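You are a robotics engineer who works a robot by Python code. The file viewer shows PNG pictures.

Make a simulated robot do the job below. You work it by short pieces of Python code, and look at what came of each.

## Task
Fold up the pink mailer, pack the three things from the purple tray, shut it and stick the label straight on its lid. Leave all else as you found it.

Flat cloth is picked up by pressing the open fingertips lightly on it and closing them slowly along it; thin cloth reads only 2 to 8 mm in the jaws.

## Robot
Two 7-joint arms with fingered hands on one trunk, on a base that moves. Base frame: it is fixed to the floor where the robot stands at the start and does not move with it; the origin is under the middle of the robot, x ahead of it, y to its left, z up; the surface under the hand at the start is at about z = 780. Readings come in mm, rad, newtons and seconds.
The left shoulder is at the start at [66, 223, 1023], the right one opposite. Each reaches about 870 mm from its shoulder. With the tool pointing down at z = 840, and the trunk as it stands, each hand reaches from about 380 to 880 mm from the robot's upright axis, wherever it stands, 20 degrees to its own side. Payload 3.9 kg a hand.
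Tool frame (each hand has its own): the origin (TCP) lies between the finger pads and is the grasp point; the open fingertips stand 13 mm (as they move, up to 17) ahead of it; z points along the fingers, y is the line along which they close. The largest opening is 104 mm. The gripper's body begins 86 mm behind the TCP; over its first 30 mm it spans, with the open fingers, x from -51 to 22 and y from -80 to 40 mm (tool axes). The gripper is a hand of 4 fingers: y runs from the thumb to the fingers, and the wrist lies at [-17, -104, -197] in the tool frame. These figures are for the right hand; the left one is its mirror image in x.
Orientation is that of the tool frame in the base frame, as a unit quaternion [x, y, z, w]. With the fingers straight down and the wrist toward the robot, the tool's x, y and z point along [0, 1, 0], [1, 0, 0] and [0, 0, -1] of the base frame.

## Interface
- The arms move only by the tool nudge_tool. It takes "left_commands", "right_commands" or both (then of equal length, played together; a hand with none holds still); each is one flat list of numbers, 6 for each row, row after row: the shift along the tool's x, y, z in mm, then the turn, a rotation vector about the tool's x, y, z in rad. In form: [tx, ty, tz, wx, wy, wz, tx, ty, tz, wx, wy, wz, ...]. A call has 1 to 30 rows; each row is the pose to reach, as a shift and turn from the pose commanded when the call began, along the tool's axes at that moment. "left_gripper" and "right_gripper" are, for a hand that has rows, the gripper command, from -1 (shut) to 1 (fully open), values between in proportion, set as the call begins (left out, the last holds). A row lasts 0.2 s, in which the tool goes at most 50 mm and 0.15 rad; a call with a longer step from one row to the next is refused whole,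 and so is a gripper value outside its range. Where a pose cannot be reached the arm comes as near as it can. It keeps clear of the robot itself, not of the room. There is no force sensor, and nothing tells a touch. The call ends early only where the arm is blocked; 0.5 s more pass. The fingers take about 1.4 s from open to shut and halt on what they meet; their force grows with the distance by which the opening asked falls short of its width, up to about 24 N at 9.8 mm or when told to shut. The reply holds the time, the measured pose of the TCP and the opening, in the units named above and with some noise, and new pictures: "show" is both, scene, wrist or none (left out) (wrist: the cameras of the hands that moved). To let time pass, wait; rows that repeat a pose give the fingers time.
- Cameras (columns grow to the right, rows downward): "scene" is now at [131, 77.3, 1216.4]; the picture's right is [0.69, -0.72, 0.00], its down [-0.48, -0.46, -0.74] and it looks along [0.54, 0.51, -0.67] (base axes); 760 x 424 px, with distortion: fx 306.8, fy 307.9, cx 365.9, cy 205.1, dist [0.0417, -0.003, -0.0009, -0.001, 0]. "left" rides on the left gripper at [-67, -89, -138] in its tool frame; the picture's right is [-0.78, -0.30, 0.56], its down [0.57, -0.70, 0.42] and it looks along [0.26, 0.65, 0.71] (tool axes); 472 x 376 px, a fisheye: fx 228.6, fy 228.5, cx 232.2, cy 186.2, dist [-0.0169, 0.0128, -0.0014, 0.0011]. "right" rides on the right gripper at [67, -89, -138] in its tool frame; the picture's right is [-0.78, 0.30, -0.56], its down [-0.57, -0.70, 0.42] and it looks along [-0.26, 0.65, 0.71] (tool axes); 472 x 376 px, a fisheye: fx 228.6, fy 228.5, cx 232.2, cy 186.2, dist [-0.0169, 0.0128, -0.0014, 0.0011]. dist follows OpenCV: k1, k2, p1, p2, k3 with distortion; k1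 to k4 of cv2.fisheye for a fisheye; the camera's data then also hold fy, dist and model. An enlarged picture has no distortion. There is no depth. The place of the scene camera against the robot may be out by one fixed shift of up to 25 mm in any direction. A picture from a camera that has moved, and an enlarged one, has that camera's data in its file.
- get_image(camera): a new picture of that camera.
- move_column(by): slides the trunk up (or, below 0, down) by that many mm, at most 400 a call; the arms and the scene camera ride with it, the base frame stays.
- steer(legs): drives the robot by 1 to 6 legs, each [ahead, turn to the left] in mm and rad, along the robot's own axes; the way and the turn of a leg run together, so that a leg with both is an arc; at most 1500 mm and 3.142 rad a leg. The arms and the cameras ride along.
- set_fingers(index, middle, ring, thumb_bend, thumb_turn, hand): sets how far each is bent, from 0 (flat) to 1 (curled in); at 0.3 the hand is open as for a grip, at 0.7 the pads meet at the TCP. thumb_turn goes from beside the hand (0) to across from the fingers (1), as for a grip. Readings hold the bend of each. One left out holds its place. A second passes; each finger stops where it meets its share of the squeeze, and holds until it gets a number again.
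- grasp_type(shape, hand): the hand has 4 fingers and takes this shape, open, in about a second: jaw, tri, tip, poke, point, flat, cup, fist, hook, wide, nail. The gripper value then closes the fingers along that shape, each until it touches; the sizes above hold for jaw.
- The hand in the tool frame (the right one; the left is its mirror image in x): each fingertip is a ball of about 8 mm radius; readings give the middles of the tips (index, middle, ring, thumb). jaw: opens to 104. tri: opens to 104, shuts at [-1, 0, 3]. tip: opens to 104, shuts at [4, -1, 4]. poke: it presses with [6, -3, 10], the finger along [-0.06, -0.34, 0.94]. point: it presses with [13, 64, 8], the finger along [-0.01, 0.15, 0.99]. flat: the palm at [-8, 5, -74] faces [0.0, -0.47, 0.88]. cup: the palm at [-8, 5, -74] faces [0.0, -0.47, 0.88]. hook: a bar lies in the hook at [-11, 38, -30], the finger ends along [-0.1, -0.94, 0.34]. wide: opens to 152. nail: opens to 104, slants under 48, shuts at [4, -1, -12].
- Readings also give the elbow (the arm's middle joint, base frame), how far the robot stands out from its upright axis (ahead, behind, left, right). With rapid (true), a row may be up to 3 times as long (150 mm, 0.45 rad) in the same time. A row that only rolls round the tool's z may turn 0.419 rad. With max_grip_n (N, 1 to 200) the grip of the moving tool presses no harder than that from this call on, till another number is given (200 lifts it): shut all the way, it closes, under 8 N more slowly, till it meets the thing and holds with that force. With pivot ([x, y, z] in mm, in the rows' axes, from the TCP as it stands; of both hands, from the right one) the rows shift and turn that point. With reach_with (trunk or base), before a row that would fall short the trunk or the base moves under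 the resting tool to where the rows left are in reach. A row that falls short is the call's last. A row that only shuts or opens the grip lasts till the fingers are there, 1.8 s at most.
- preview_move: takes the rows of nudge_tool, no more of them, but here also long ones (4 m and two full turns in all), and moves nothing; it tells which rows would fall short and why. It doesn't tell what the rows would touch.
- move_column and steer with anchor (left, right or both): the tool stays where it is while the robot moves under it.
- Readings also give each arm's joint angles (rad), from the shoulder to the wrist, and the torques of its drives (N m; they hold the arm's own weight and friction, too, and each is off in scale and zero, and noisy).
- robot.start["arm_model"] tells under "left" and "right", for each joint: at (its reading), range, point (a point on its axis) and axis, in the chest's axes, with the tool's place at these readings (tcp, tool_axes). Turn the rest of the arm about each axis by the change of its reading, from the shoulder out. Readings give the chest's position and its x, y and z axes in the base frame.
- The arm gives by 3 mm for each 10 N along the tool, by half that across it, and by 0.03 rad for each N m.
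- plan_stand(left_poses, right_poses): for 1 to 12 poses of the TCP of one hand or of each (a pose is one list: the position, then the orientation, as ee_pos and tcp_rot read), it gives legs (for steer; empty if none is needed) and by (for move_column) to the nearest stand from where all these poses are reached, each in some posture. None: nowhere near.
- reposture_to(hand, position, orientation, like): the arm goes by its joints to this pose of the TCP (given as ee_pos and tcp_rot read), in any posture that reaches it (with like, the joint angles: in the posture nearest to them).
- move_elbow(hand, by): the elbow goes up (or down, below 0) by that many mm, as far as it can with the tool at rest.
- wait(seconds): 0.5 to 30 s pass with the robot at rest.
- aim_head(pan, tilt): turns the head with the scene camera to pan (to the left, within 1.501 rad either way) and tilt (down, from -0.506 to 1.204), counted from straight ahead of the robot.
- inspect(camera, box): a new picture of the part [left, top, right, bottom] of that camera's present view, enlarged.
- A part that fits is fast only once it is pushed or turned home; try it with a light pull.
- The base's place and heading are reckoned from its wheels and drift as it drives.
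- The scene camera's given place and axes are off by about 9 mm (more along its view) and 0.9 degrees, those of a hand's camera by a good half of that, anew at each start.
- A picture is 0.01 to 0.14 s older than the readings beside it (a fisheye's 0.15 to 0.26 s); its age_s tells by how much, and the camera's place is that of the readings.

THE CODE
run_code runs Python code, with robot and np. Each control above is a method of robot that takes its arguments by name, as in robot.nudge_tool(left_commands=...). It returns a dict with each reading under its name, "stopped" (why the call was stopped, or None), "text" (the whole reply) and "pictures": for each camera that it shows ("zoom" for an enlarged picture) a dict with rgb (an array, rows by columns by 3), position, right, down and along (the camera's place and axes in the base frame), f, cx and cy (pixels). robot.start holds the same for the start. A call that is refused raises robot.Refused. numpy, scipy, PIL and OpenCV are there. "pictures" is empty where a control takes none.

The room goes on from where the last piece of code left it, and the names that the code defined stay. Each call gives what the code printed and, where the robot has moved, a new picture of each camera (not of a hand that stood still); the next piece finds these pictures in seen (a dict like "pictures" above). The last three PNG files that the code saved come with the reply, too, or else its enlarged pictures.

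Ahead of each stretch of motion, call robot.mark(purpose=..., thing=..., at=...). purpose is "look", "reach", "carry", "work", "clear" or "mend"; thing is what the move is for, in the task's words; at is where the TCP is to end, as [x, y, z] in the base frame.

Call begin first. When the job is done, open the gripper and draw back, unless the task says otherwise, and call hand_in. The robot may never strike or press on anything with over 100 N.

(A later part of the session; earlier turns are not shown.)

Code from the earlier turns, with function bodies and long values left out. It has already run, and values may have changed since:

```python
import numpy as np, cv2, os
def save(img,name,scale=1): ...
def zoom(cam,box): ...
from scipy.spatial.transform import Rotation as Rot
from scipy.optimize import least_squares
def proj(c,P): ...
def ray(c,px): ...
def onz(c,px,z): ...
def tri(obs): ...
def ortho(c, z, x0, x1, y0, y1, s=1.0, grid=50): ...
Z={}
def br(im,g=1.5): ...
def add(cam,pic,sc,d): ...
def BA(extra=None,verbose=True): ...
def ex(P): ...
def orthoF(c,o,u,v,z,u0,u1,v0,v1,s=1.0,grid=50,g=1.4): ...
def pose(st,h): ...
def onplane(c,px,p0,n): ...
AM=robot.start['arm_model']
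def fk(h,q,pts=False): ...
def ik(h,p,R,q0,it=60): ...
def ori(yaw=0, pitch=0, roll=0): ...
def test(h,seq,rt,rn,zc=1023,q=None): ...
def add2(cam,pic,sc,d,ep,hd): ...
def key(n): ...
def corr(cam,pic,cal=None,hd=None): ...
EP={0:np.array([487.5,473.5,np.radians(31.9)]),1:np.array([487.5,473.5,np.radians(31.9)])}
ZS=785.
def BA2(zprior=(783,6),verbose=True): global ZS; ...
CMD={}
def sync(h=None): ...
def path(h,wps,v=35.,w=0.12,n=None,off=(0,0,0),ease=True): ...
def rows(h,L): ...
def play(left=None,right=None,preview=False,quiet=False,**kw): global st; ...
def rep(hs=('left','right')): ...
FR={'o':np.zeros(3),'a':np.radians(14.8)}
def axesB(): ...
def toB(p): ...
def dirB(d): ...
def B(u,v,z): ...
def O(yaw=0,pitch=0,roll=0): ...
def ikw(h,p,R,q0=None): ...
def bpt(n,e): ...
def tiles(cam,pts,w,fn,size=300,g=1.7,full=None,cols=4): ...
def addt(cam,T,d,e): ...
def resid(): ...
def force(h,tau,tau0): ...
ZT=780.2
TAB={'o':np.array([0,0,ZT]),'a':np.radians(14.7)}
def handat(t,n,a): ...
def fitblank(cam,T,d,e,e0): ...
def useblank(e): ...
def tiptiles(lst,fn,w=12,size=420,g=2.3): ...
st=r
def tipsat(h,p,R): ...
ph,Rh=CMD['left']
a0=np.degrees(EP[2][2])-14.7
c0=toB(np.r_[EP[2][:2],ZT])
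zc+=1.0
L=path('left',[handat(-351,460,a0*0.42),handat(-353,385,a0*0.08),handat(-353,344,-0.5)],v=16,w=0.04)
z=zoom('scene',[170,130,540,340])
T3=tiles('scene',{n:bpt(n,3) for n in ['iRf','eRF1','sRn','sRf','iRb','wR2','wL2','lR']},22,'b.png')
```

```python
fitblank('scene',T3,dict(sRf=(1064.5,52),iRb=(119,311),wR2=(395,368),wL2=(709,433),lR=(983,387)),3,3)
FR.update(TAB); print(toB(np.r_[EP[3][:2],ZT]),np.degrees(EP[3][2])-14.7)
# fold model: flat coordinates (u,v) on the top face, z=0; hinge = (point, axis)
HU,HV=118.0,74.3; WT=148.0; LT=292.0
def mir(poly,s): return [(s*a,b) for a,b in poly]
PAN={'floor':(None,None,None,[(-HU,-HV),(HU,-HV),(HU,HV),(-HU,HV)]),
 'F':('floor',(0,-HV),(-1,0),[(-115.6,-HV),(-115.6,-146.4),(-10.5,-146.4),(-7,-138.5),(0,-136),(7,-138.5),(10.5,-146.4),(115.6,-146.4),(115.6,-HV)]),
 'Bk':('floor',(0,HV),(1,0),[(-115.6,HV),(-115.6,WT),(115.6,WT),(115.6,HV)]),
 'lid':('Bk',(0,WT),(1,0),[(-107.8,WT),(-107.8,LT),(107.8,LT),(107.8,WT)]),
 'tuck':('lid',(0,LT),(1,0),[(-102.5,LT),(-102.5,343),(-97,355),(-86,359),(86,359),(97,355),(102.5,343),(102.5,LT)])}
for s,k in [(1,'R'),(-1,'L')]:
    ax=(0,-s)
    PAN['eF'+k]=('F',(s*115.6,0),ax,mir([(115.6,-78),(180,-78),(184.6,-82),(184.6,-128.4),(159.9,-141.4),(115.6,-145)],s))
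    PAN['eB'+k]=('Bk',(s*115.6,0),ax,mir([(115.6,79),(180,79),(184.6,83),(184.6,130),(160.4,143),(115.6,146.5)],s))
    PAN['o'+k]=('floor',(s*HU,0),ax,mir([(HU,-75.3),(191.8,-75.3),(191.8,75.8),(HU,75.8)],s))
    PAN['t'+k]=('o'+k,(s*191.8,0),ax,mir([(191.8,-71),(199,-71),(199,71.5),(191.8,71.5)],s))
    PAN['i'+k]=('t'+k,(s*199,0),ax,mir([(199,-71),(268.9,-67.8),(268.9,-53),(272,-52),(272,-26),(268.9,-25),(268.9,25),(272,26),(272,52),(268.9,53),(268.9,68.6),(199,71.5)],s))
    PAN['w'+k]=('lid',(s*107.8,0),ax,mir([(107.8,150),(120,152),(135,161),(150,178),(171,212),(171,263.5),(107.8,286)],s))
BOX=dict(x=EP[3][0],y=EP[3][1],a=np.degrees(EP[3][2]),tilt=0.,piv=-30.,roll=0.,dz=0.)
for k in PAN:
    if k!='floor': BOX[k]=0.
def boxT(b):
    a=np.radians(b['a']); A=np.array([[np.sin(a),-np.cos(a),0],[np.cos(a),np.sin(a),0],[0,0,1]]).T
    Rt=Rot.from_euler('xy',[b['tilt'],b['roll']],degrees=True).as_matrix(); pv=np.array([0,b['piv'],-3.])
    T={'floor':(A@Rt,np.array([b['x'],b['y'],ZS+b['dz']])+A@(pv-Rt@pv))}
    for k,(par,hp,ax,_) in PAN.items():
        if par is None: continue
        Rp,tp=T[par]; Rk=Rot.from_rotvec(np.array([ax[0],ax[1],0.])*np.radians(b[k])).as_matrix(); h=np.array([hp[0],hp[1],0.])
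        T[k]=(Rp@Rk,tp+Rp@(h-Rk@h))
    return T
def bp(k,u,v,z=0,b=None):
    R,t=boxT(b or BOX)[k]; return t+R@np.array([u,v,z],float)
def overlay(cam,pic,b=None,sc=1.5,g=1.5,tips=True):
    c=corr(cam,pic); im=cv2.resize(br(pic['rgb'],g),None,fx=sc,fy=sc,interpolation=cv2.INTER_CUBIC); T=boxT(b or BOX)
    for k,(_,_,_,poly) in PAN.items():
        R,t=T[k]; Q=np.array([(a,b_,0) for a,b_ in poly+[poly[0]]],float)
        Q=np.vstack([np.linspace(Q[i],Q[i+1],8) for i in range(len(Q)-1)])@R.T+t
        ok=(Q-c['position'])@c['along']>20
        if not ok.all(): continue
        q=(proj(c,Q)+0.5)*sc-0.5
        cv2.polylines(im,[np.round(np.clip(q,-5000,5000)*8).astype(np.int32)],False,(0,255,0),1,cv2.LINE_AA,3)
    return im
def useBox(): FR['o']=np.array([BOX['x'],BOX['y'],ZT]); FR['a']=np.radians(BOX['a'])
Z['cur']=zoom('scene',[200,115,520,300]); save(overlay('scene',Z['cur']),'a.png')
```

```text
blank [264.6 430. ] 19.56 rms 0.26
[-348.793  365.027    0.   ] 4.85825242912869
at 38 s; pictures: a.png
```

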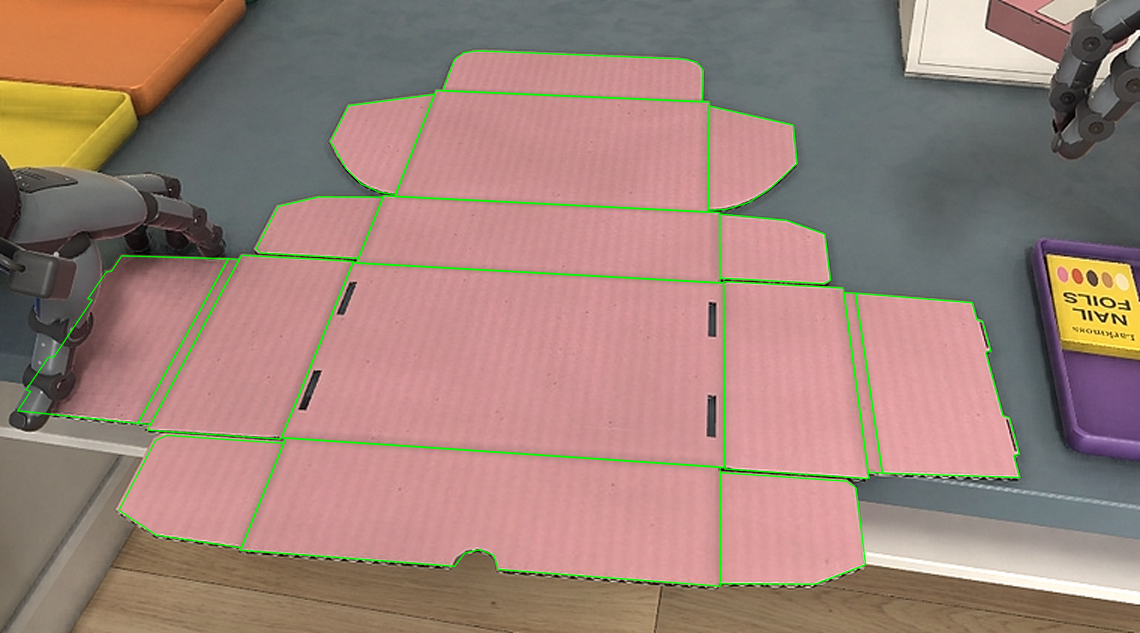

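```python
p,R=CMD['left']
r=play(left=path('left',[(p,Rot.from_euler('z',-5.4,degrees=True).as_matrix()@R)],n=5))
EP[4]=np.r_[B(-349,344,0)[:2],FR['a']]
T3=tiles('scene',{n:bpt(n,4) for n in ['iRf','eRF1','sRn','sRf','iRb','wR2','wL2','eLF1']},26,'b.png')
```

```text
left tcp [-588.8  350.1   -1.3] meas-cmd [-1.9  1.2  4.7] rot [0.011 0.002 0.007] gap 139.7 elbow [-729.  -84.  224.] q [ 0.57  1.46 -0.73  1.97  1.04 -0.85  0.53]
   tips [[-558.1, 422.7, 8.2], [-582.6, 426.6, 8.9], [-608.7, 425.0, 8.3], [-605.9, 271.6, 8.1]] bend [0.19, 0.2, 0.23, 0.0, 0.96] tau [10.37, 6.94, 4.92, 1.57, -0.67, 0.1, -0.22]
at 39 s; pictures: scene, left, b.png
```

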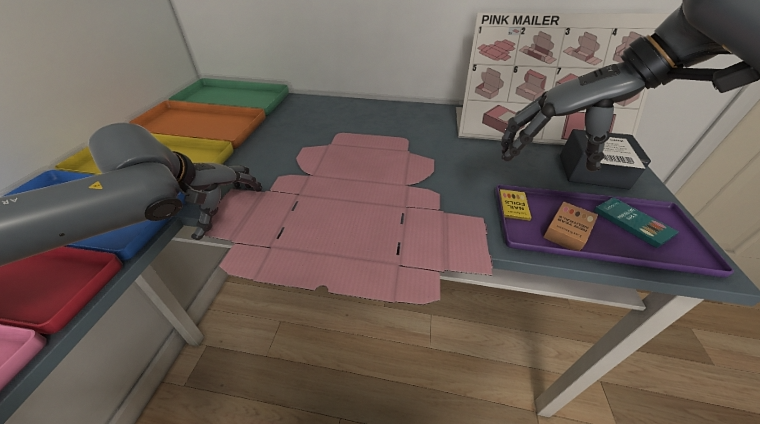

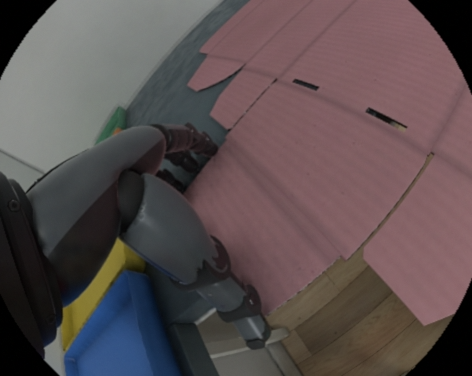

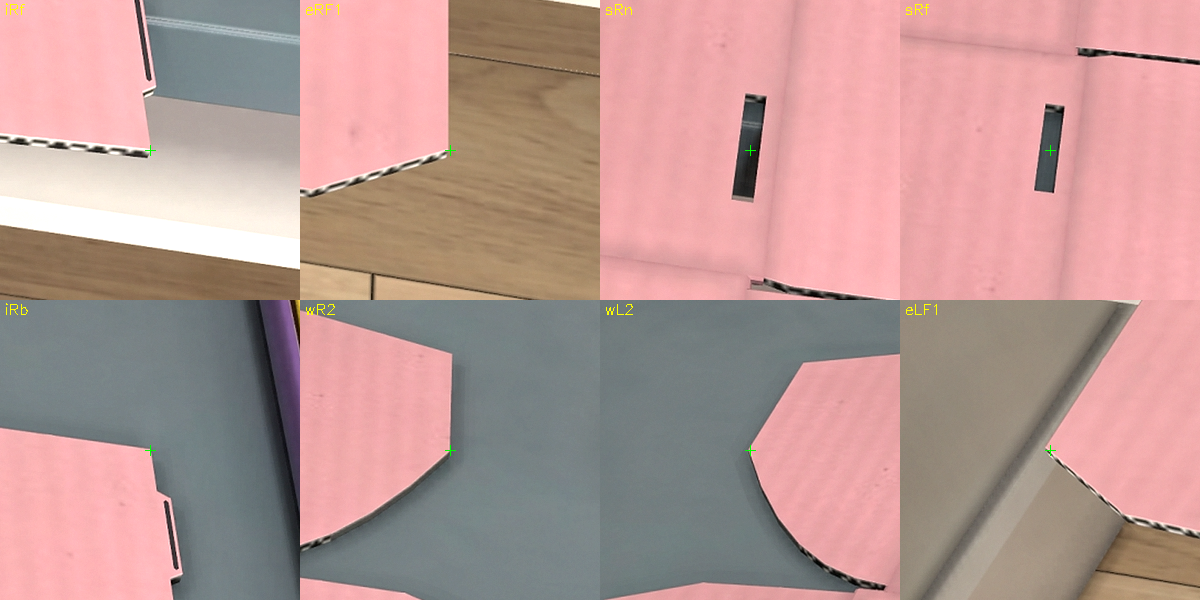

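```python
fitblank('scene',T3,dict(iRf=(149,149),eRF1=(448,150),sRn=(749.5,147.5),sRf=(1049.5,148),iRb=(151,449),wR2=(450,451),wL2=(748,450),eLF1=(1046,448)),4,4)
BOX.update(x=EP[4][0],y=EP[4][1],a=np.degrees(EP[4][2])); useBox()
p,R=CMD['left']; p0=toB(p)
robot.mark(purpose='reach',thing='pink mailer',at=list(np.round(B(-20,-27,15))))
r=play(left=path('left',[(B(p0[0]+5,p0[1],25),R)],v=12),left_gripper=0.97,quiet=True)
r=play(left=path('left',[(B(-130,-15,48),O(-6)),(B(-28,-27,38),O(0)),(B(-20,-27,20),O(0))],v=36),left_gripper=-0.237)
print(st['left_fingertips'])
st=robot.grasp_type(shape='flat',hand='right'); rep(['right']); print(st['right_fingertips'])
z=zoom('scene',[470,20,740,200]); save(br(z['rgb'],1.7),'a.png',1.5); Z['flat']=z; STflat=st
```

```text
blank [244.2 425.2] 14.69 rms 0.32
left tcp [-19.7 -28.5  20.4] meas-cmd [ 0.3 -1.5  0.4] rot [0. 0. 0.] gap 59.6 elbow [-319. -330.  165.] q [ 0.83  1.05 -0.93  2.19  0.69 -1.4   1.22]
   tips [[-9.9, 6.5, 16.8], [-31.6, 7.1, 17.0], [-52.8, 8.8, 20.9], [-20.5, -68.4, 17.4]] bend [0.49, 0.48, 0.47, 0.45, 0.99] tau [14.62, 3.54, 6.02, 2.95, -1.66, 0.24, 0.01]
[[-9.8, 35.0, 3.6], [11.9, 35.6, 3.4], [33.1, 37.3, -0.5], [0.8, -39.9, 3.0]]
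right tcp [329.   56.  157.2] meas-cmd [-0.2  0.1 -0.2] rot [ 0.004 -0.001  0.   ] gap 95.9 elbow [ 534. -271.  263.] q [ 1.21  1.11 -0.72  1.4   1.95 -1.49 -0.78]
   tips [[234.6, 56.5, 178.8], [228.5, 84.9, 174.2], [243.3, 109.6, 177.5], [269.1, 16.5, 202.4]] bend [0.03, 0.02, 0.03, 0.35, 0.05] tau [17.21, 6.6, 8.07, 0.28, -0.12, 0.63, 0.2]
[[15.8, 93.1, -21.7], [-11.1, 104.0, -17.0], [-38.0, 93.7, -20.2], [49.2, 52.2, -45.4]]
at 43 s; pictures: scene, right, left, a.png
```

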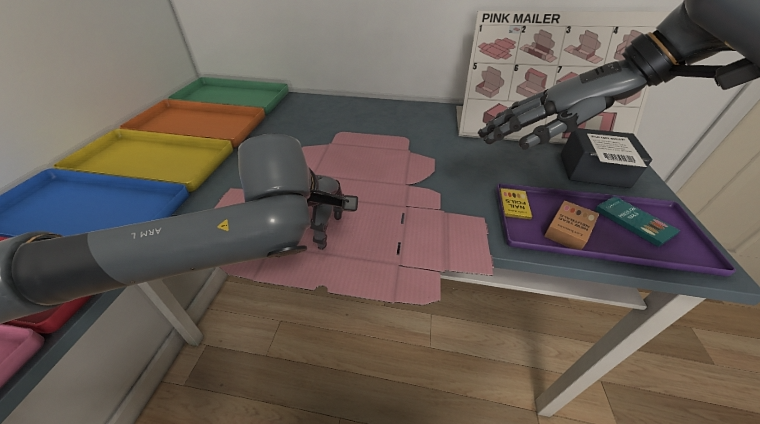

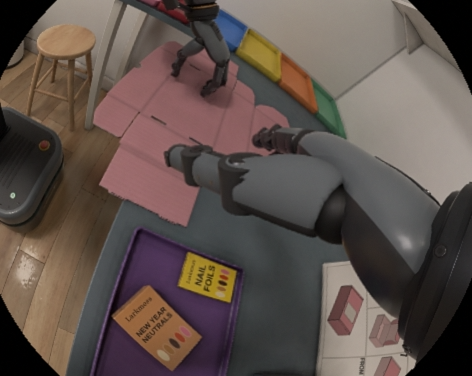

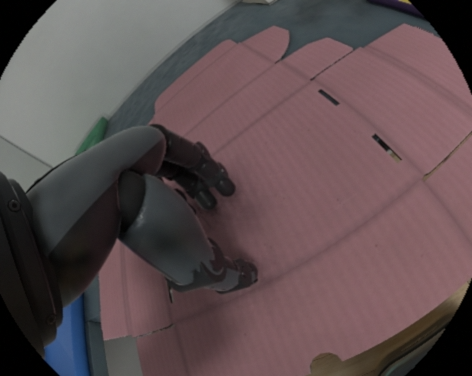

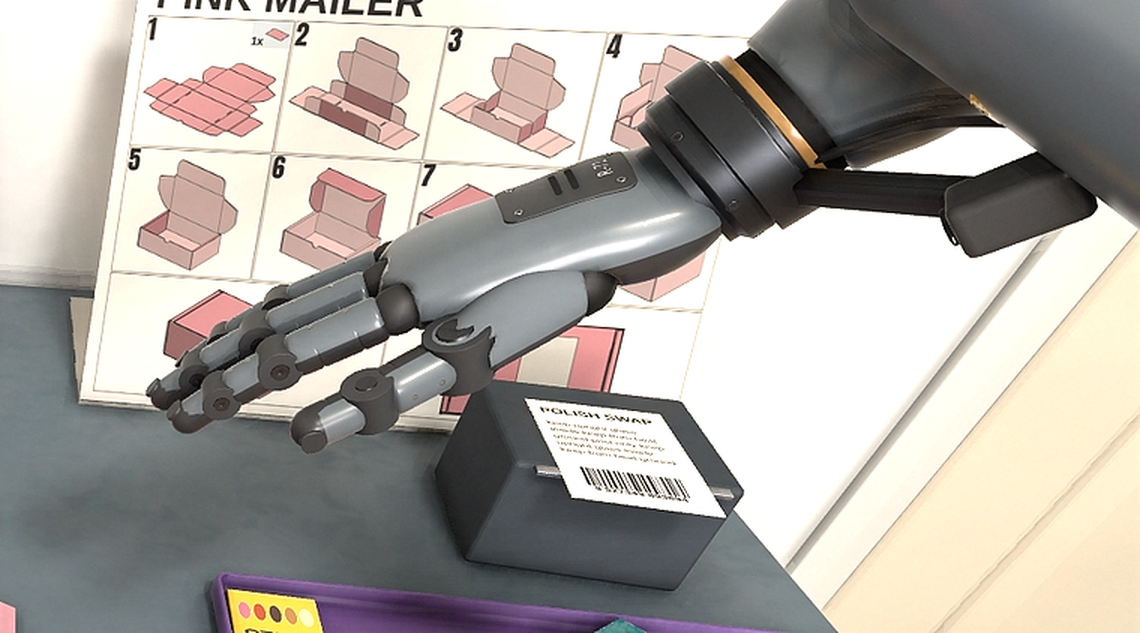

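```python
c=corr('scene',Z['flat']); p,R=pose(STflat,'right')
for n,px,x in [('mcp',(398,308),14),('pip',(279,372),24),('dip',(221,403),23),('tip',(185,415),16),('mtip',(162,394),-11),('ttip',(312,428),49),('tip_j',(367,385),48),('tmcp',(455,335),40),('cmc',(598,292),10),('flange bot',(735,238),10),('flange top',(690,62),-30),('cam bot',(975,255),67),('cam top',(1050,152),67),('back',(500,195),-8)]:
    q=onplane(c,np.array(px)/1.5,p+R@[x,0,0],R[:,0]); print(n,np.round(R.T@(q-p),1))
```

```text
mcp [ 14.   29.3 -79.9]
pip [ 24.   64.7 -51.1]
dip [ 23.   82.7 -32.8]
tip [ 16.   95.  -20.9]
mtip [-11.  105.6 -15.2]
ttip [ 49.   49.3 -41.7]
tip_j [ 48.   36.1 -62.5]
tmcp [ 40.   12.7 -83.2]
cmc [ 10.  -34.2 -94.1]
flange bot [  10.   -65.5 -118.4]
flange top [ -30.   -38.9 -163.1]
cam bot [  67.  -101.4 -139.2]
cam top [  67.  -100.9 -168. ]
back [  -8.     6.3 -118.9]
at 43 s; pictures: none, as the robot has not moved
```

```python
EDGE=-30.
def seesaw(th,z=12.,u=-20.,v=-26.):
    t=np.radians(th); dv=v-EDGE
    return B(u,EDGE+dv*np.cos(t)-z*np.sin(t),dv*np.sin(t)+z*np.cos(t)),O(0,-th)
IT=np.array([15.5,94,-21.])
LL=path('left',[seesaw(0)],n=3)
sv=CMD['left']; CMD['left']=LL[-1]; LL+=path('left',[seesaw(5),seesaw(10),seesaw(15)],n=8); CMD['left']=sv
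LR=path('right',[(B(235,105,90),O(86,-8)),(B(215,122,35),O(90,-15))],off=IT,n=11)
r=play(left=LL,right=LR,preview=True)
for h,L in [('left',LL),('right',LR)]:
    q,e,er,el=ikw(h,*L[-1]); print(h,q,e,toB(el))
for pt in [(95,122,11),(95,80,52)]:
    R=O(90,-15); q,e,er,el=ikw('right',B(*pt)-R@IT,R); print(q,e,toB(el))
```

```text
11 rows; right hand would fall short: row 10, 11 (row 10: the arm is stretched; short by 14.0 mm and 0.035 rad; no clear posture reaches the last pose from here; it does with the base 100.0 mm ahead and 0.0 to the left; it does with the tool turned by [0.122, -0.489, -0.14] rad about the base axes; with reach_with the robot looks for a place from which the rows are in reach)
left fingertips at the last pose, as now bent (base frame): [[249.0, 438.0, 799.0], [243.0, 458.0, 799.0], [237.0, 479.0, 802.0], [177.0, 429.0, 780.0]]
right fingertips at the last pose, as now bent (base frame): [[416.0, 247.0, 815.0], [440.0, 265.0, 814.0], [468.0, 262.0, 814.0], [396.0, 194.0, 827.0]]
left [ 0.63   1.035 -0.939  2.263  0.233 -1.302  1.303] 5.859285502108464e-14 [-328.141 -367.27   129.756]
right [ 1.318  0.469 -0.356  0.252  1.586 -1.601 -1.595] 14.262122282746848 [ 376.99  -200.073  225.3  ]
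[ 1.329  0.288 -0.403  0.269  1.587 -1.426 -1.503] 7.765227676913569 [ 325.083 -199.308  211.762]
[ 1.043  0.567 -0.559  1.049  1.748 -1.371 -1.106] 1.449228509952941e-13 [ 423.69  -228.012  154.457]
at 43 s; pictures: scene
```

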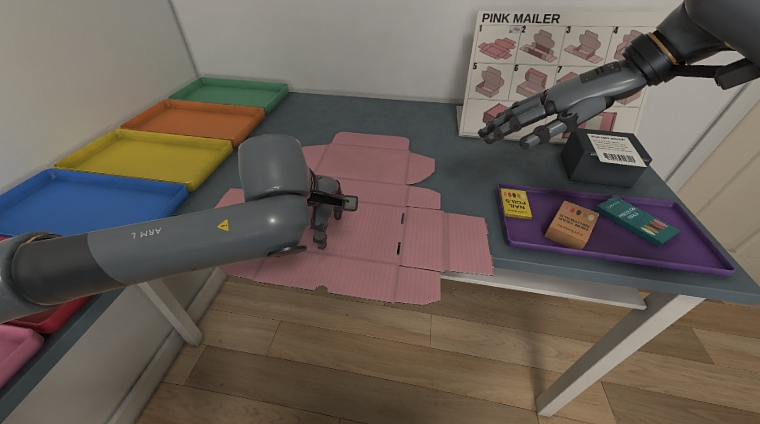

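```python
def ikS(h,p,R,fw=0,turn=0,dz=0,q0=None):
    C=np.array(st['chest axes']); cp=np.array(st['chest position'])+fw*C[0]+[0,0,dz]
    C=Rot.from_euler('z',turn,degrees=True).apply(C)
    q,e,er,el=ik(h,C@(p-cp),C@R,q0 if q0 is not None else st[h+'_joint angles'])
    lo,hi=np.array(AM[h]['range']).T
    return q,e,er,cp+el@C,np.minimum(q-lo,hi-q).min()
def mx(o): return np.array(o)*[-1,1,1]
tests=[('right','back out',(215,122,12),(90,-15),IT),('right','back in',(95,122,11),(90,-15),IT),('right','front',(80,-125,-20),(80,0),IT),('right','front up',(80,-70,52),(80,0),IT),('right','side',(235,-45,-25),(50,0),IT),('right','side up',(128,0,120),(90,0),IT),('right','pinch',(114,0,25),(90,0),np.zeros(3)),('right','hold',(40,0,12),(0,0),np.zeros(3)),
('left','seesaw',(-20,-29,12),(0,-15),np.zeros(3)),('left','side',(-235,-45,-25),(-50,0),mx(IT)),('left','ear',(-170,100,35),(-80,0),mx(IT)),('left','side up',(-128,0,120),(-90,0),mx(IT))]
for fw,dz in [(50,0),(65,0),(65,40)]:
    print(fw,dz)
    for h,n,pt,o_,off in tests:
        R=O(*o_); q,e,er,el,m=ikS(h,B(*pt)-R@off,R,fw,0,dz); print('  ',h,n,round(e,1),round(m,2),'q4',round(q[3],2),np.round(toB(el)))
```

```text
50 0
   right back out 0.0 0.52 q4 0.94 [ 463. -198.  149.]
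   right back in 0.0 0.67 q4 1.05 [ 423. -187.  135.]
   right front 0.0 0.09 q4 2.42 [ 582. -311.  159.]
   right front up 0.0 0.23 q4 2.28 [ 570. -273.  201.]
   right side 0.0 0.06 q4 2.45 [ 626. -402.  259.]
   right side up 0.0 0.66 q4 1.85 [ 543. -236.  223.]
   right pinch 0.0 0.64 q4 1.87 [ 493. -202.  188.]
   right hold 0.0 0.53 q4 1.98 [ 402. -153.  249.]
   left seesaw 0.0 0.11 q4 2.41 [-330. -352.   97.]
   left side 0.0 0.44 q4 1.91 [-383. -450.  328.]
   left ear 0.0 0.45 q4 0.96 [-305. -249.  209.]
   left side up 0.0 0.42 q4 1.5 [-358. -315.  244.]
65 0
   right back out 0.0 0.54 q4 1.08 [ 481. -197.  140.]
   right back in 0.0 0.69 q4 1.18 [ 439. -182.  126.]
   right front 0.0 0.04 q4 2.47 [ 585. -306.  154.]
   right front up 0.0 0.18 q4 2.34 [ 575. -266.  199.]
   right side 0.0 0.02 q4 2.5 [ 626. -396.  272.]
   right side up 0.0 0.59 q4 1.92 [ 551. -230.  222.]
   right pinch 0.0 0.58 q4 1.94 [ 501. -192.  189.]
   right hold 0.0 0.48 q4 2.03 [ 404. -139.  254.]
   left seesaw 0.0 0.07 q4 2.45 [-326. -350.   81.]
   left side 0.0 0.4 q4 1.97 [-380. -442.  340.]
   left ear 0.0 0.47 q4 1.08 [-321. -252.  206.]
   left side up 0.0 0.43 q4 1.58 [-365. -314.  243.]
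65 40
   right back out 0.0 0.56 q4 0.99 [ 468. -196.  167.]
   right back in 0.0 0.71 q4 1.1 [ 427. -185.  153.]
   right front 0.0 0.1 q4 2.41 [ 582. -309.  181.]
   right front up 0.0 0.2 q4 2.32 [ 573. -270.  222.]
   right side 0.0 0.08 q4 2.44 [ 626. -388.  286.]
   right side up 0.0 0.58 q4 1.93 [ 552. -234.  245.]
   right pinch 0.0 0.6 q4 1.92 [ 499. -197.  210.]
   right hold 0.0 0.52 q4 1.98 [ 404. -144.  242.]
   left seesaw 0.0 0.14 q4 2.38 [-323. -367.  109.]
   left side 0.0 0.48 q4 1.91 [-388. -437.  348.]
   left ear 0.0 0.51 q4 1.05 [-315. -250.  227.]
   left side up 0.0 0.48 q4 1.59 [-366. -316.  265.]
at 43 s; pictures: none, as the robot has not moved
```

```python
robot.mark(purpose='reach',thing='pink mailer',at=list(np.round(B(-20,-27,15))))
st=robot.steer(legs=[[45,0]],anchor='left'); print(st['stopped'],st['robot x, y, heading'],st['chest position'])
st=robot.move_elbow(hand='left',by=50); print(st['stopped'])
print(toB(CMD['left'][0])); sync(); rep()
T3=tiles('scene',{n:bpt(n,4) for n in ['iRf','eRF1','sRn','sRf','iRb','wR2','wL2','lL']},26,'b.png')
```

```text
None [-248.9, 174.9, 0.297] [-246.1, 171.5, 1022.0]
None
[-20. -27.  20.]
left tcp [-21.5 -28.3  19.2] meas-cmd [0. 0. 0.] rot [0. 0. 0.] gap 57.3 elbow [-346. -302.  217.] q [ 0.95  1.23 -1.12  2.36  0.7  -1.33  1.4 ]
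   tips [[-11.6, 8.9, 14.7], [-32.3, 8.1, 15.4], [-54.6, 9.0, 19.7], [-21.2, -65.4, 15.8]] bend [0.48, 0.48, 0.47, 0.48, 1.0] tau [13.15, 3.53, 6.31, 2.39, -1.6, 0.13, -0.04]
right tcp [328.4 100.6 157.6] meas-cmd [0. 0. 0.] rot [0. 0. 0.] gap 0.1 elbow [ 532. -224.  260.] q [ 1.2   1.11 -0.72  1.4   1.95 -1.48 -0.78]
   tips [[234.0, 101.2, 179.2], [225.9, 129.3, 177.6], [239.2, 155.8, 181.2], [265.8, 69.9, 204.9]] bend [0.01, 0.0, 0.0, 0.7, 0.01] tau [16.91, 6.99, 7.95, 1.26, -0.16, 0.55, 0.29]
at 46 s; pictures: scene, right, b.png
```

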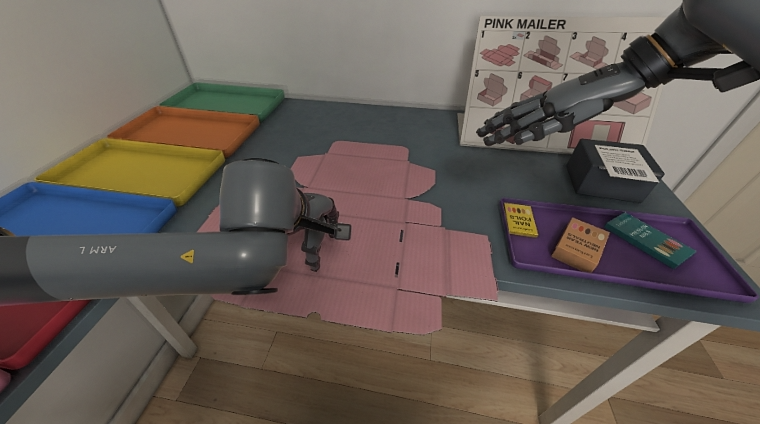

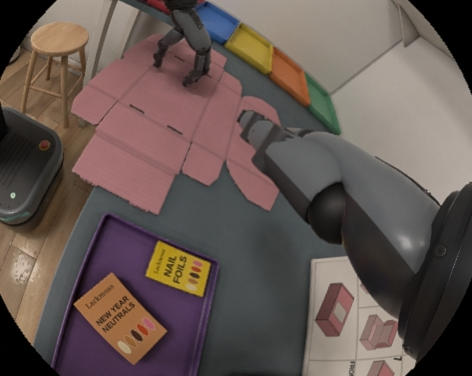

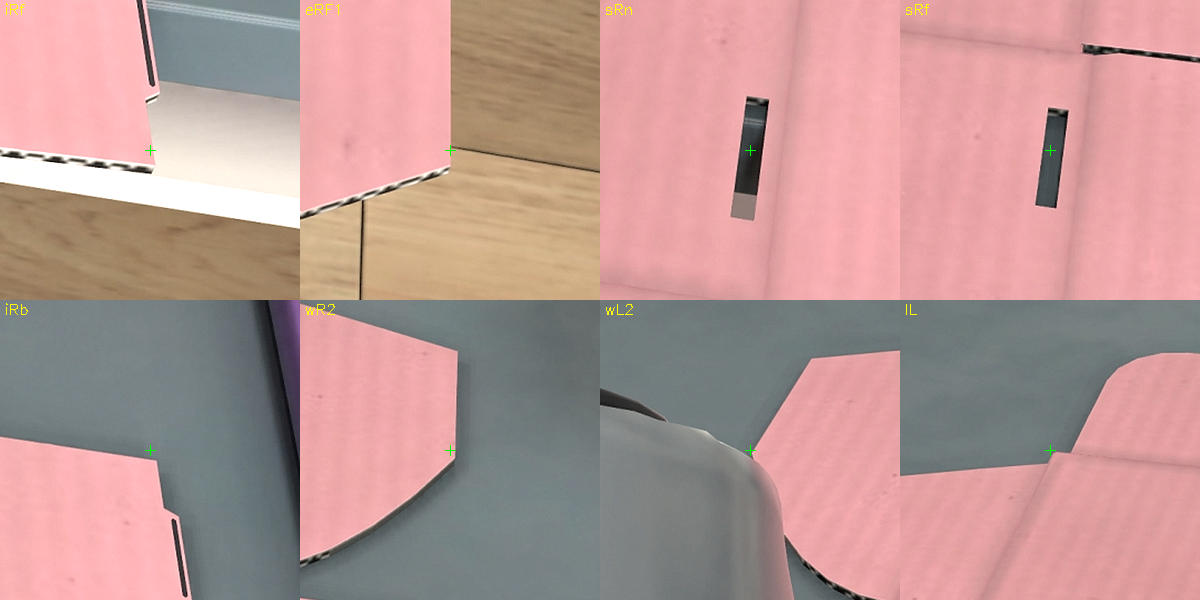

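```python
fitblank('scene',T3,dict(iRf=(154,165),eRF1=(450,166),sRn=(750,158.5),sRf=(1052,158.5),iRb=(157,461),wR2=(455,458),lL=(1053,452)),5,4)
BOX.update(x=EP[5][0],y=EP[5][1],a=np.degrees(EP[5][2])); useBox()
print(st['right_fingertips'],toB(CMD['left'][0]))
IT=np.array([15.5,96,-24.])
vv=toB(CMD['left'][0])[1]
LL=path('left',[seesaw(0,v=vv)],n=3)
sv=CMD['left']; CMD['left']=LL[-1]; LL+=path('left',[seesaw(5,v=vv),seesaw(10,v=vv),seesaw(15,v=vv)],n=8); CMD['left']=sv
LR=path('right',[(B(228,112,90),O(86,-8)),(B(215,122,35),O(90,-15))],off=IT,n=11)
r=play(left=LL,right=LR,preview=True)
if 'every row' in r['text']:
    robot.mark(purpose='work',thing='pink mailer: back wall',at=list(np.round(LL[-1][0])))
    r=play(left=LL,right=LR)
    BOX['tilt']=15.
    Z['cur']=zoom('scene',[200,100,520,345]); save(overlay('scene',Z['cur']),'a.png')
    save(overlay('right',robot.get_image(camera='right')['pictures']['right'],sc=2.2),'b.png')
```

```text
blank [242.4 424.1] 14.46 rms 0.2
[[15.8, 93.1, -21.7], [-10.5, 106.0, -20.0], [-38.9, 97.4, -23.5], [41.0, 56.3, -47.5]] [-21.949 -26.327  19.2  ]
11 rows; every row is in reach
left fingertips at the last pose, as now bent (base frame): [[248.0, 435.0, 799.0], [243.0, 455.0, 799.0], [236.0, 476.0, 803.0], [176.0, 427.0, 781.0]]
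right fingertips at the last pose, as now bent (base frame): [[414.0, 244.0, 811.0], [437.0, 264.0, 813.0], [466.0, 261.0, 815.0], [400.0, 197.0, 827.0]]
left tcp [-17.6 -30.6  15.5] meas-cmd [ 2.4 -1.   3. ] rot [-0.009  0.001 -0.001] gap 57.6 elbow [-355. -325.  198.] q [ 0.83  1.26 -1.22  2.44  0.23 -1.28  1.56]
   tips [[-7.6, 6.6, 20.4], [-28.6, 7.1, 21.6], [-50.6, 5.5, 25.4], [-18.2, -66.5, 2.9]] bend [0.48, 0.47, 0.47, 0.48, 1.0] tau [10.98, 4.14, 4.85, 3.99, -1.0, -0.03, 0.02]
right tcp [301.3 137.2 -13.9] meas-cmd [-0.2 -0.3 -0.9] rot [ 0.     0.001 -0.004] gap 0.1 elbow [ 479. -196.  179.] q [ 1.03  0.8  -0.69  0.96  2.01 -1.42 -1.33]
   tips [[217.0, 121.7, 31.2], [204.2, 148.1, 32.9], [213.5, 176.4, 34.1], [259.1, 96.4, 46.6]] bend [0.01, 0.0, 0.0, 0.7, 0.01] tau [17.85, 8.88, 7.02, 4.05, 0.25, 0.02, 0.35]
at 49 s; pictures: scene, right, left, a.png, b.png
```

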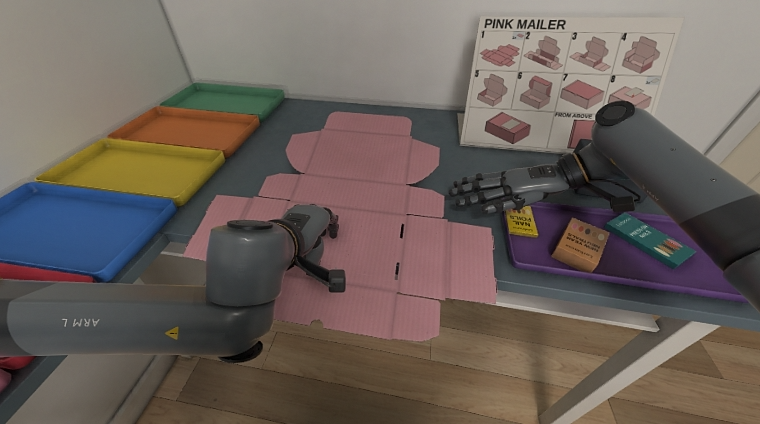

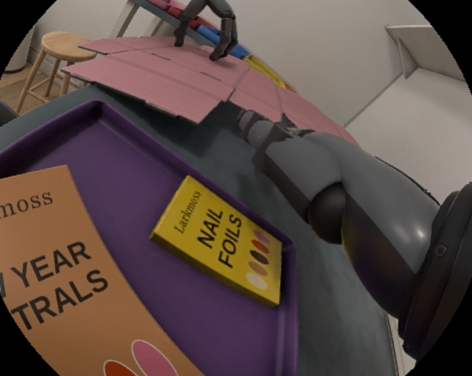

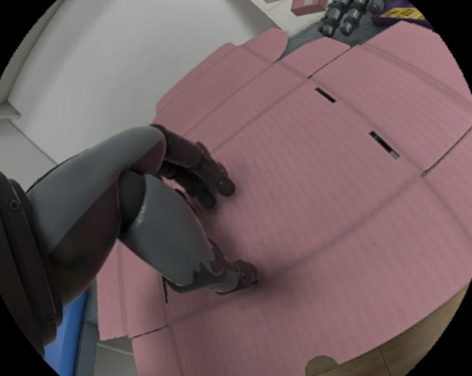

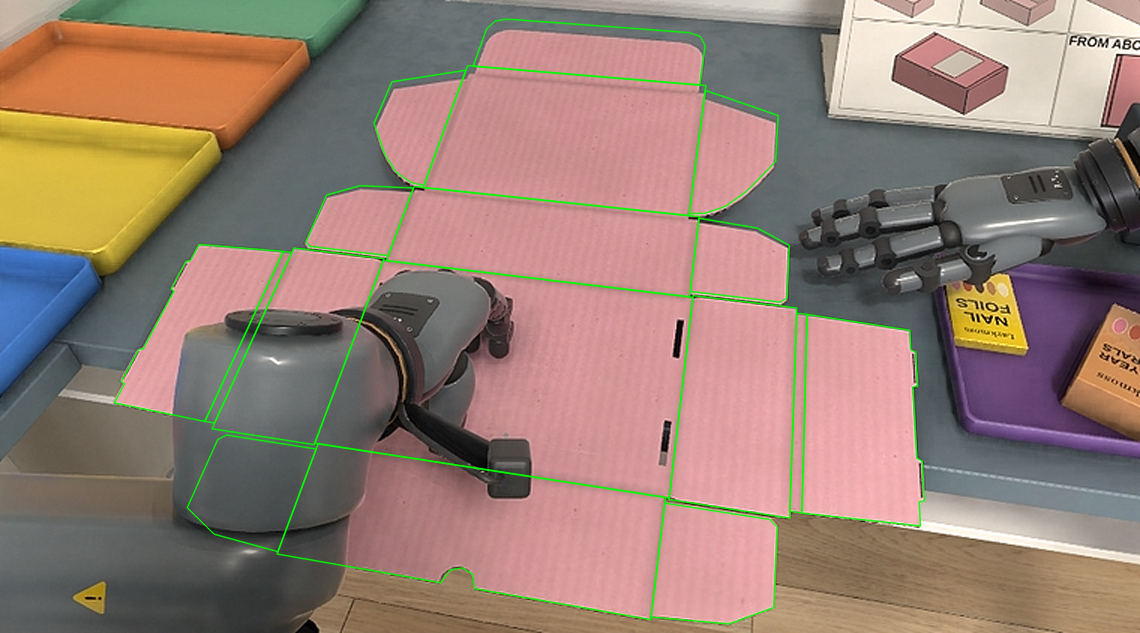

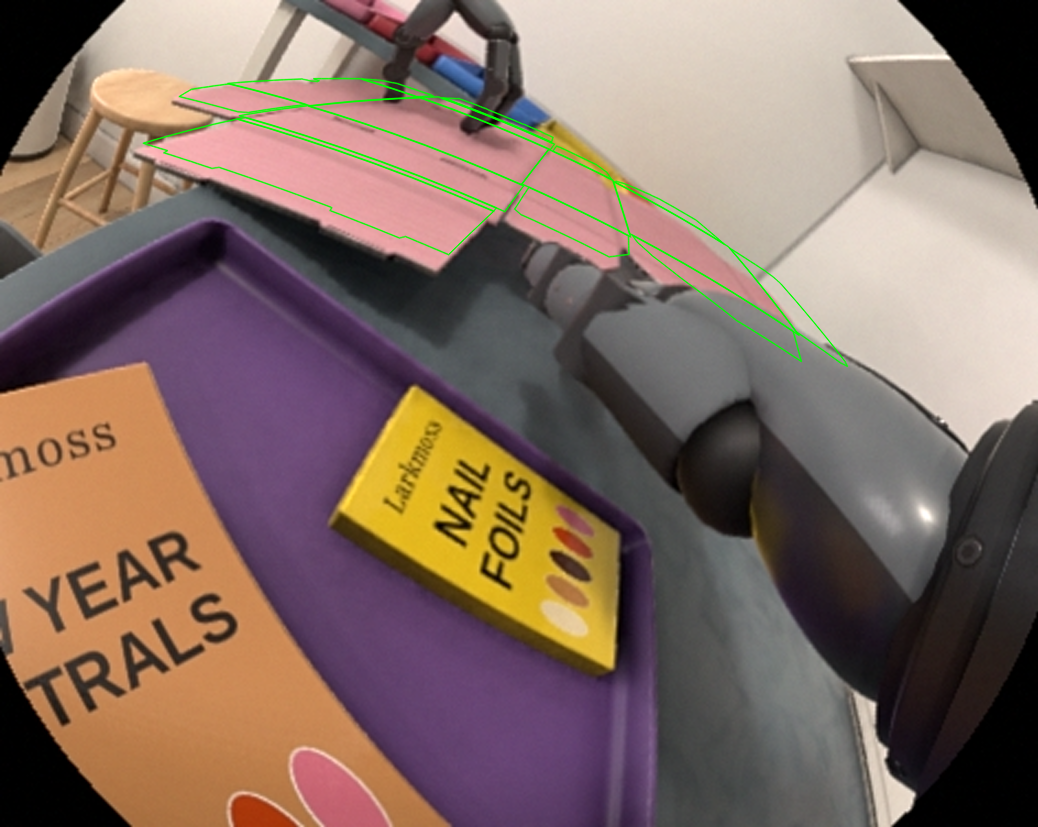

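```python
IT=np.array([15.5,95,-22.5])
def chain(h,*segs):
    sv=CMD[h]; L=[]
    for wps,kw in segs:
        L+=path(h,wps,**kw); CMD[h]=L[-1]
    CMD[h]=sv; return L
L1=path('right',[(B(200,122,15),O(90,-15)),(B(150,122,13),O(90,-15)),(B(98,122,13),O(90,-15))],off=IT,v=24)
r=play(right=L1)
Z['cur']=zoom('scene',[200,100,520,345]); save(overlay('scene',Z['cur']),'a.png')
```

```text
right tcp [182.9 136.5 -34.3] meas-cmd [-1.1 -1.  -1. ] rot [ 0.     0.001 -0.004] gap 0.1 elbow [ 441. -181.  162.] q [ 1.06  0.65 -0.78  1.04  1.94 -1.23 -1.19]
   tips [[99.1, 120.7, 8.4], [85.8, 147.3, 12.5], [95.1, 175.7, 13.7], [140.7, 95.6, 26.2]] bend [0.02, 0.0, 0.0, 0.7, 0.01] tau [18.52, 5.76, 6.67, 4.06, 0.25, 0.36, 0.28]
at 51 s; pictures: scene, right, a.png
```

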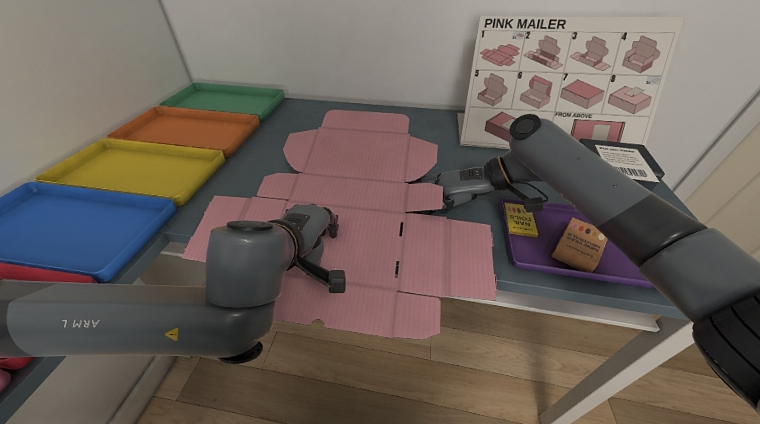

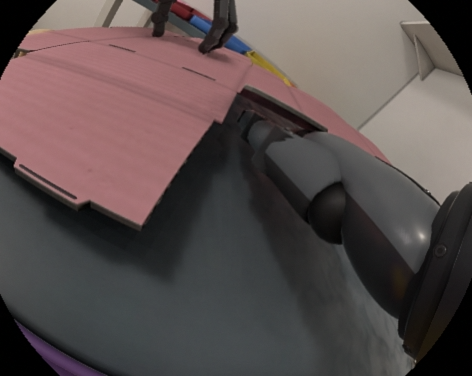

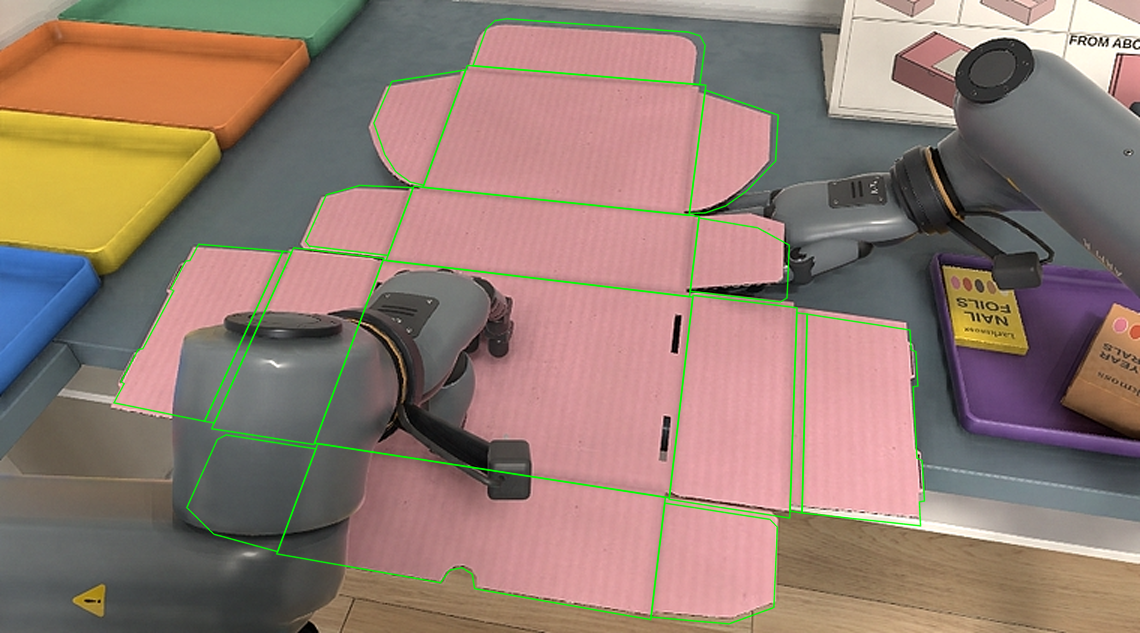

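```python
def backtip(ph,rho=54,u=98,dz=10):
    f=np.radians(ph); return B(u,HV+rho*np.cos(f)+12*np.sin(f),3+rho*np.sin(f)-12*np.cos(f)-dz)
LL=path('left',[seesaw(10,11,v=vv),seesaw(5,9.5,v=vv),seesaw(0,8,v=vv)],n=7)
LR=path('right',[(B(98,124,15),O(90,-15)),(backtip(35,54),O(90,-13)),(backtip(50,58),O(90,-9)),(backtip(70,62,dz=12),O(90,-4))],off=IT,n=12)
robot.mark(purpose='work',thing='pink mailer: back wall',at=list(np.round(LR[-1][0])))
r=play(left=LL,right=LR)
BOX.update(tilt=0.,Bk=70.,a=BOX['a']+1.0,eBR=15.)
Z['cur']=zoom('scene',[190,40,540,345]); save(overlay('scene',Z['cur']),'a.png')
save(overlay('right',robot.get_image(camera='right')['pictures']['right'],sc=2.2),'b.png')
```

```text
left tcp [-19.3 -25.9  25.8] meas-cmd [ 0.7  0.4 17.8] rot [ 0.051 -0.004  0.006] gap 56.2 elbow [-345. -305.  217.] q [ 0.94  1.24 -1.13  2.38  0.64 -1.32  1.42]
   tips [[-9.1, 8.4, 23.7], [-30.1, 11.0, 24.3], [-52.6, 11.1, 28.1], [-19.6, -63.7, 20.7]] bend [0.5, 0.48, 0.47, 0.48, 1.0] tau [1.24, 0.17, -1.9, -0.37, 3.82, 0.62, -0.22]
right tcp [200.2 123.1  12.6] meas-cmd [ 9.   0.9 -3.5] rot [-0.005 -0.009 -0.022] gap 96.0 elbow [ 458. -183.  192.] q [ 1.13  0.75 -0.85  1.24  1.82 -1.28 -0.94]
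   tips [[110.4, 109.4, 40.0], [95.9, 136.0, 39.0], [104.7, 164.8, 42.5], [146.0, 83.6, 63.6]] bend [0.06, 0.0, 0.0, 0.7, 0.0] tau [24.26, -2.05, 11.25, 8.66, 3.48, 1.16, 0.33]
at 54 s; pictures: scene, right, left, a.png, b.png
```

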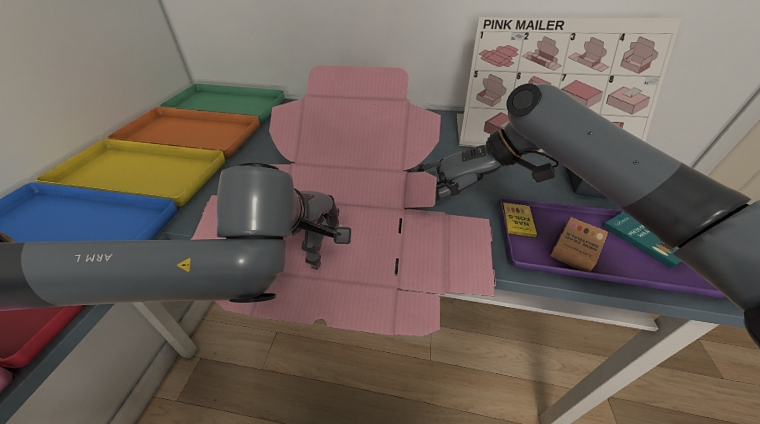

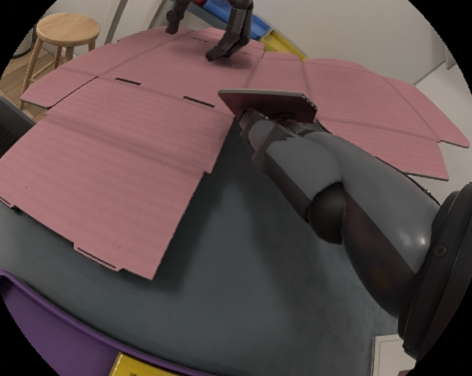

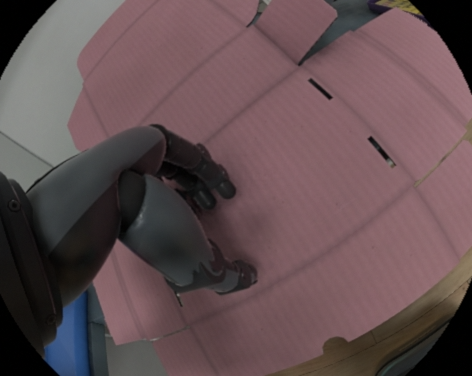

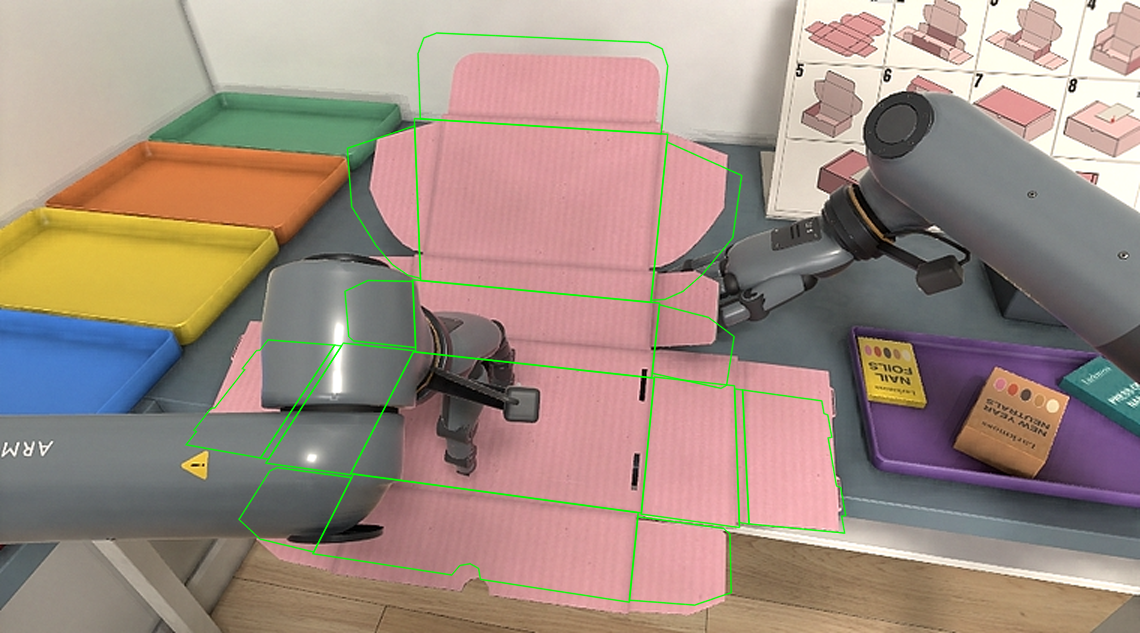

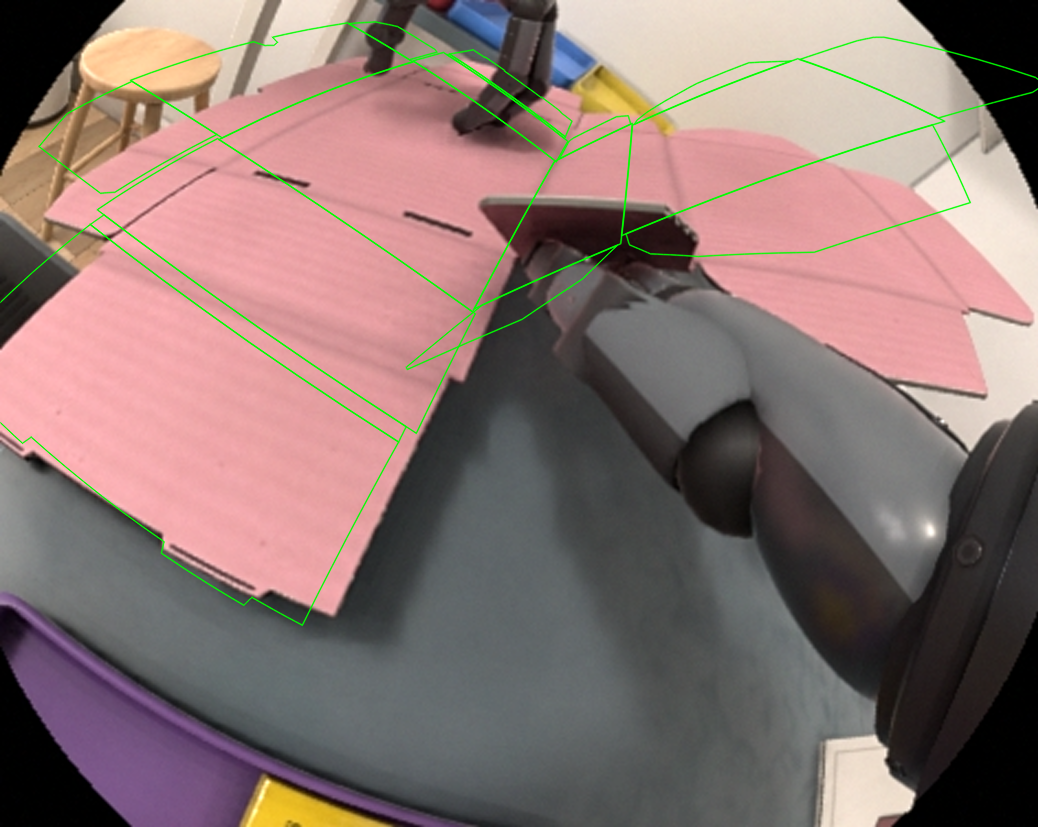

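```python
def wrench(h,tau0,pt=None):
    t,Rt,P,A=fk(h,st[h+'_joint angles'],True); t=t+Rt@(np.zeros(3) if pt is None else np.array(pt))
    J=np.cross(A,(t-P)/1000); f=np.linalg.lstsq(J,np.array(st[h+'_joint torques'])-np.array(tau0),rcond=None)[0]
    return np.round(dirB(f@np.array(st['chest axes'])),1)
print(wrench('left',[13.15,3.53,6.31,2.39,-1.6,0.13,-0.04],(0,36,10)),wrench('right',[17.85,7,7,4.05,0.25,0.3,0.3],IT))
def fitbox(obs,free,prior=None):
    """obs: list of (cam,pic,scale,{(panel,u,v[,z]):px})"""
    def res(x):
        b=dict(BOX); b.update(zip(free,x)); T=boxT(b); r=[]
        for cam,pic,sc,d in obs:
            c=corr(cam,pic)
            for k,px in d.items():
                R,t=T[k[0]]; Pw=t+R@np.array([k[1],k[2],k[3] if len(k)>3 else 0.])
                r+=list((proj(c,Pw)-((np.array(px)+0.5)/sc-0.5))/c['f']*np.linalg.norm(Pw-c['position'])*(1 if cam=='scene' else 0.5))
        r+=[(b[k]-BOX[k])/((prior or {}).get(k,60)) for k in free]
        return r
    s=least_squares(res,[BOX[k] for k in free]); BOX.update(zip(free,s.x))
    o=toB([BOX['x'],BOX['y'],ZT])
    print({k:round(float(BOX[k]),1) for k in free},'origin in frame',np.round(o[:2],1),'rms',np.sqrt(np.mean(s.fun[:-len(free)]**2)).round(2))
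BOX.update(tilt=15,Bk=25)
fitbox([('scene',Z['cur'],1.5,{('floor',111.6,39.2):(643,384),('floor',111.6,-39.2):(635,471),('iR',268.9,-67.8):(838,530),('iR',268.9,68.6):(828,371),('eFR',184.6,-128.4):(725,604),('F',0,-136):(474,577),('Bk',107.8,WT):(653,269),('lid',107.8,LT):(662,128),('wR',171,263.5):(727,155),('wL',-171,212):(370,192),('wL',-171,263.5):(377,142),('eBR',184.6,83):(718,343)})],['x','y','a','tilt','roll','Bk','lid','eBR'])
save(overlay('scene',Z['cur']),'a.png')
```

```text
[  4.9   7.  -26.9] [-14.6  -2.    7.2]
{'x': 243.9, 'y': 426.5, 'a': 15.7, 'tilt': 18.4, 'roll': -1.6, 'Bk': 26.7, 'lid': -9.0, 'eBR': 37.1} origin in frame [-1.9  2.1] rms 1.5
at 54 s; pictures: a.png
```

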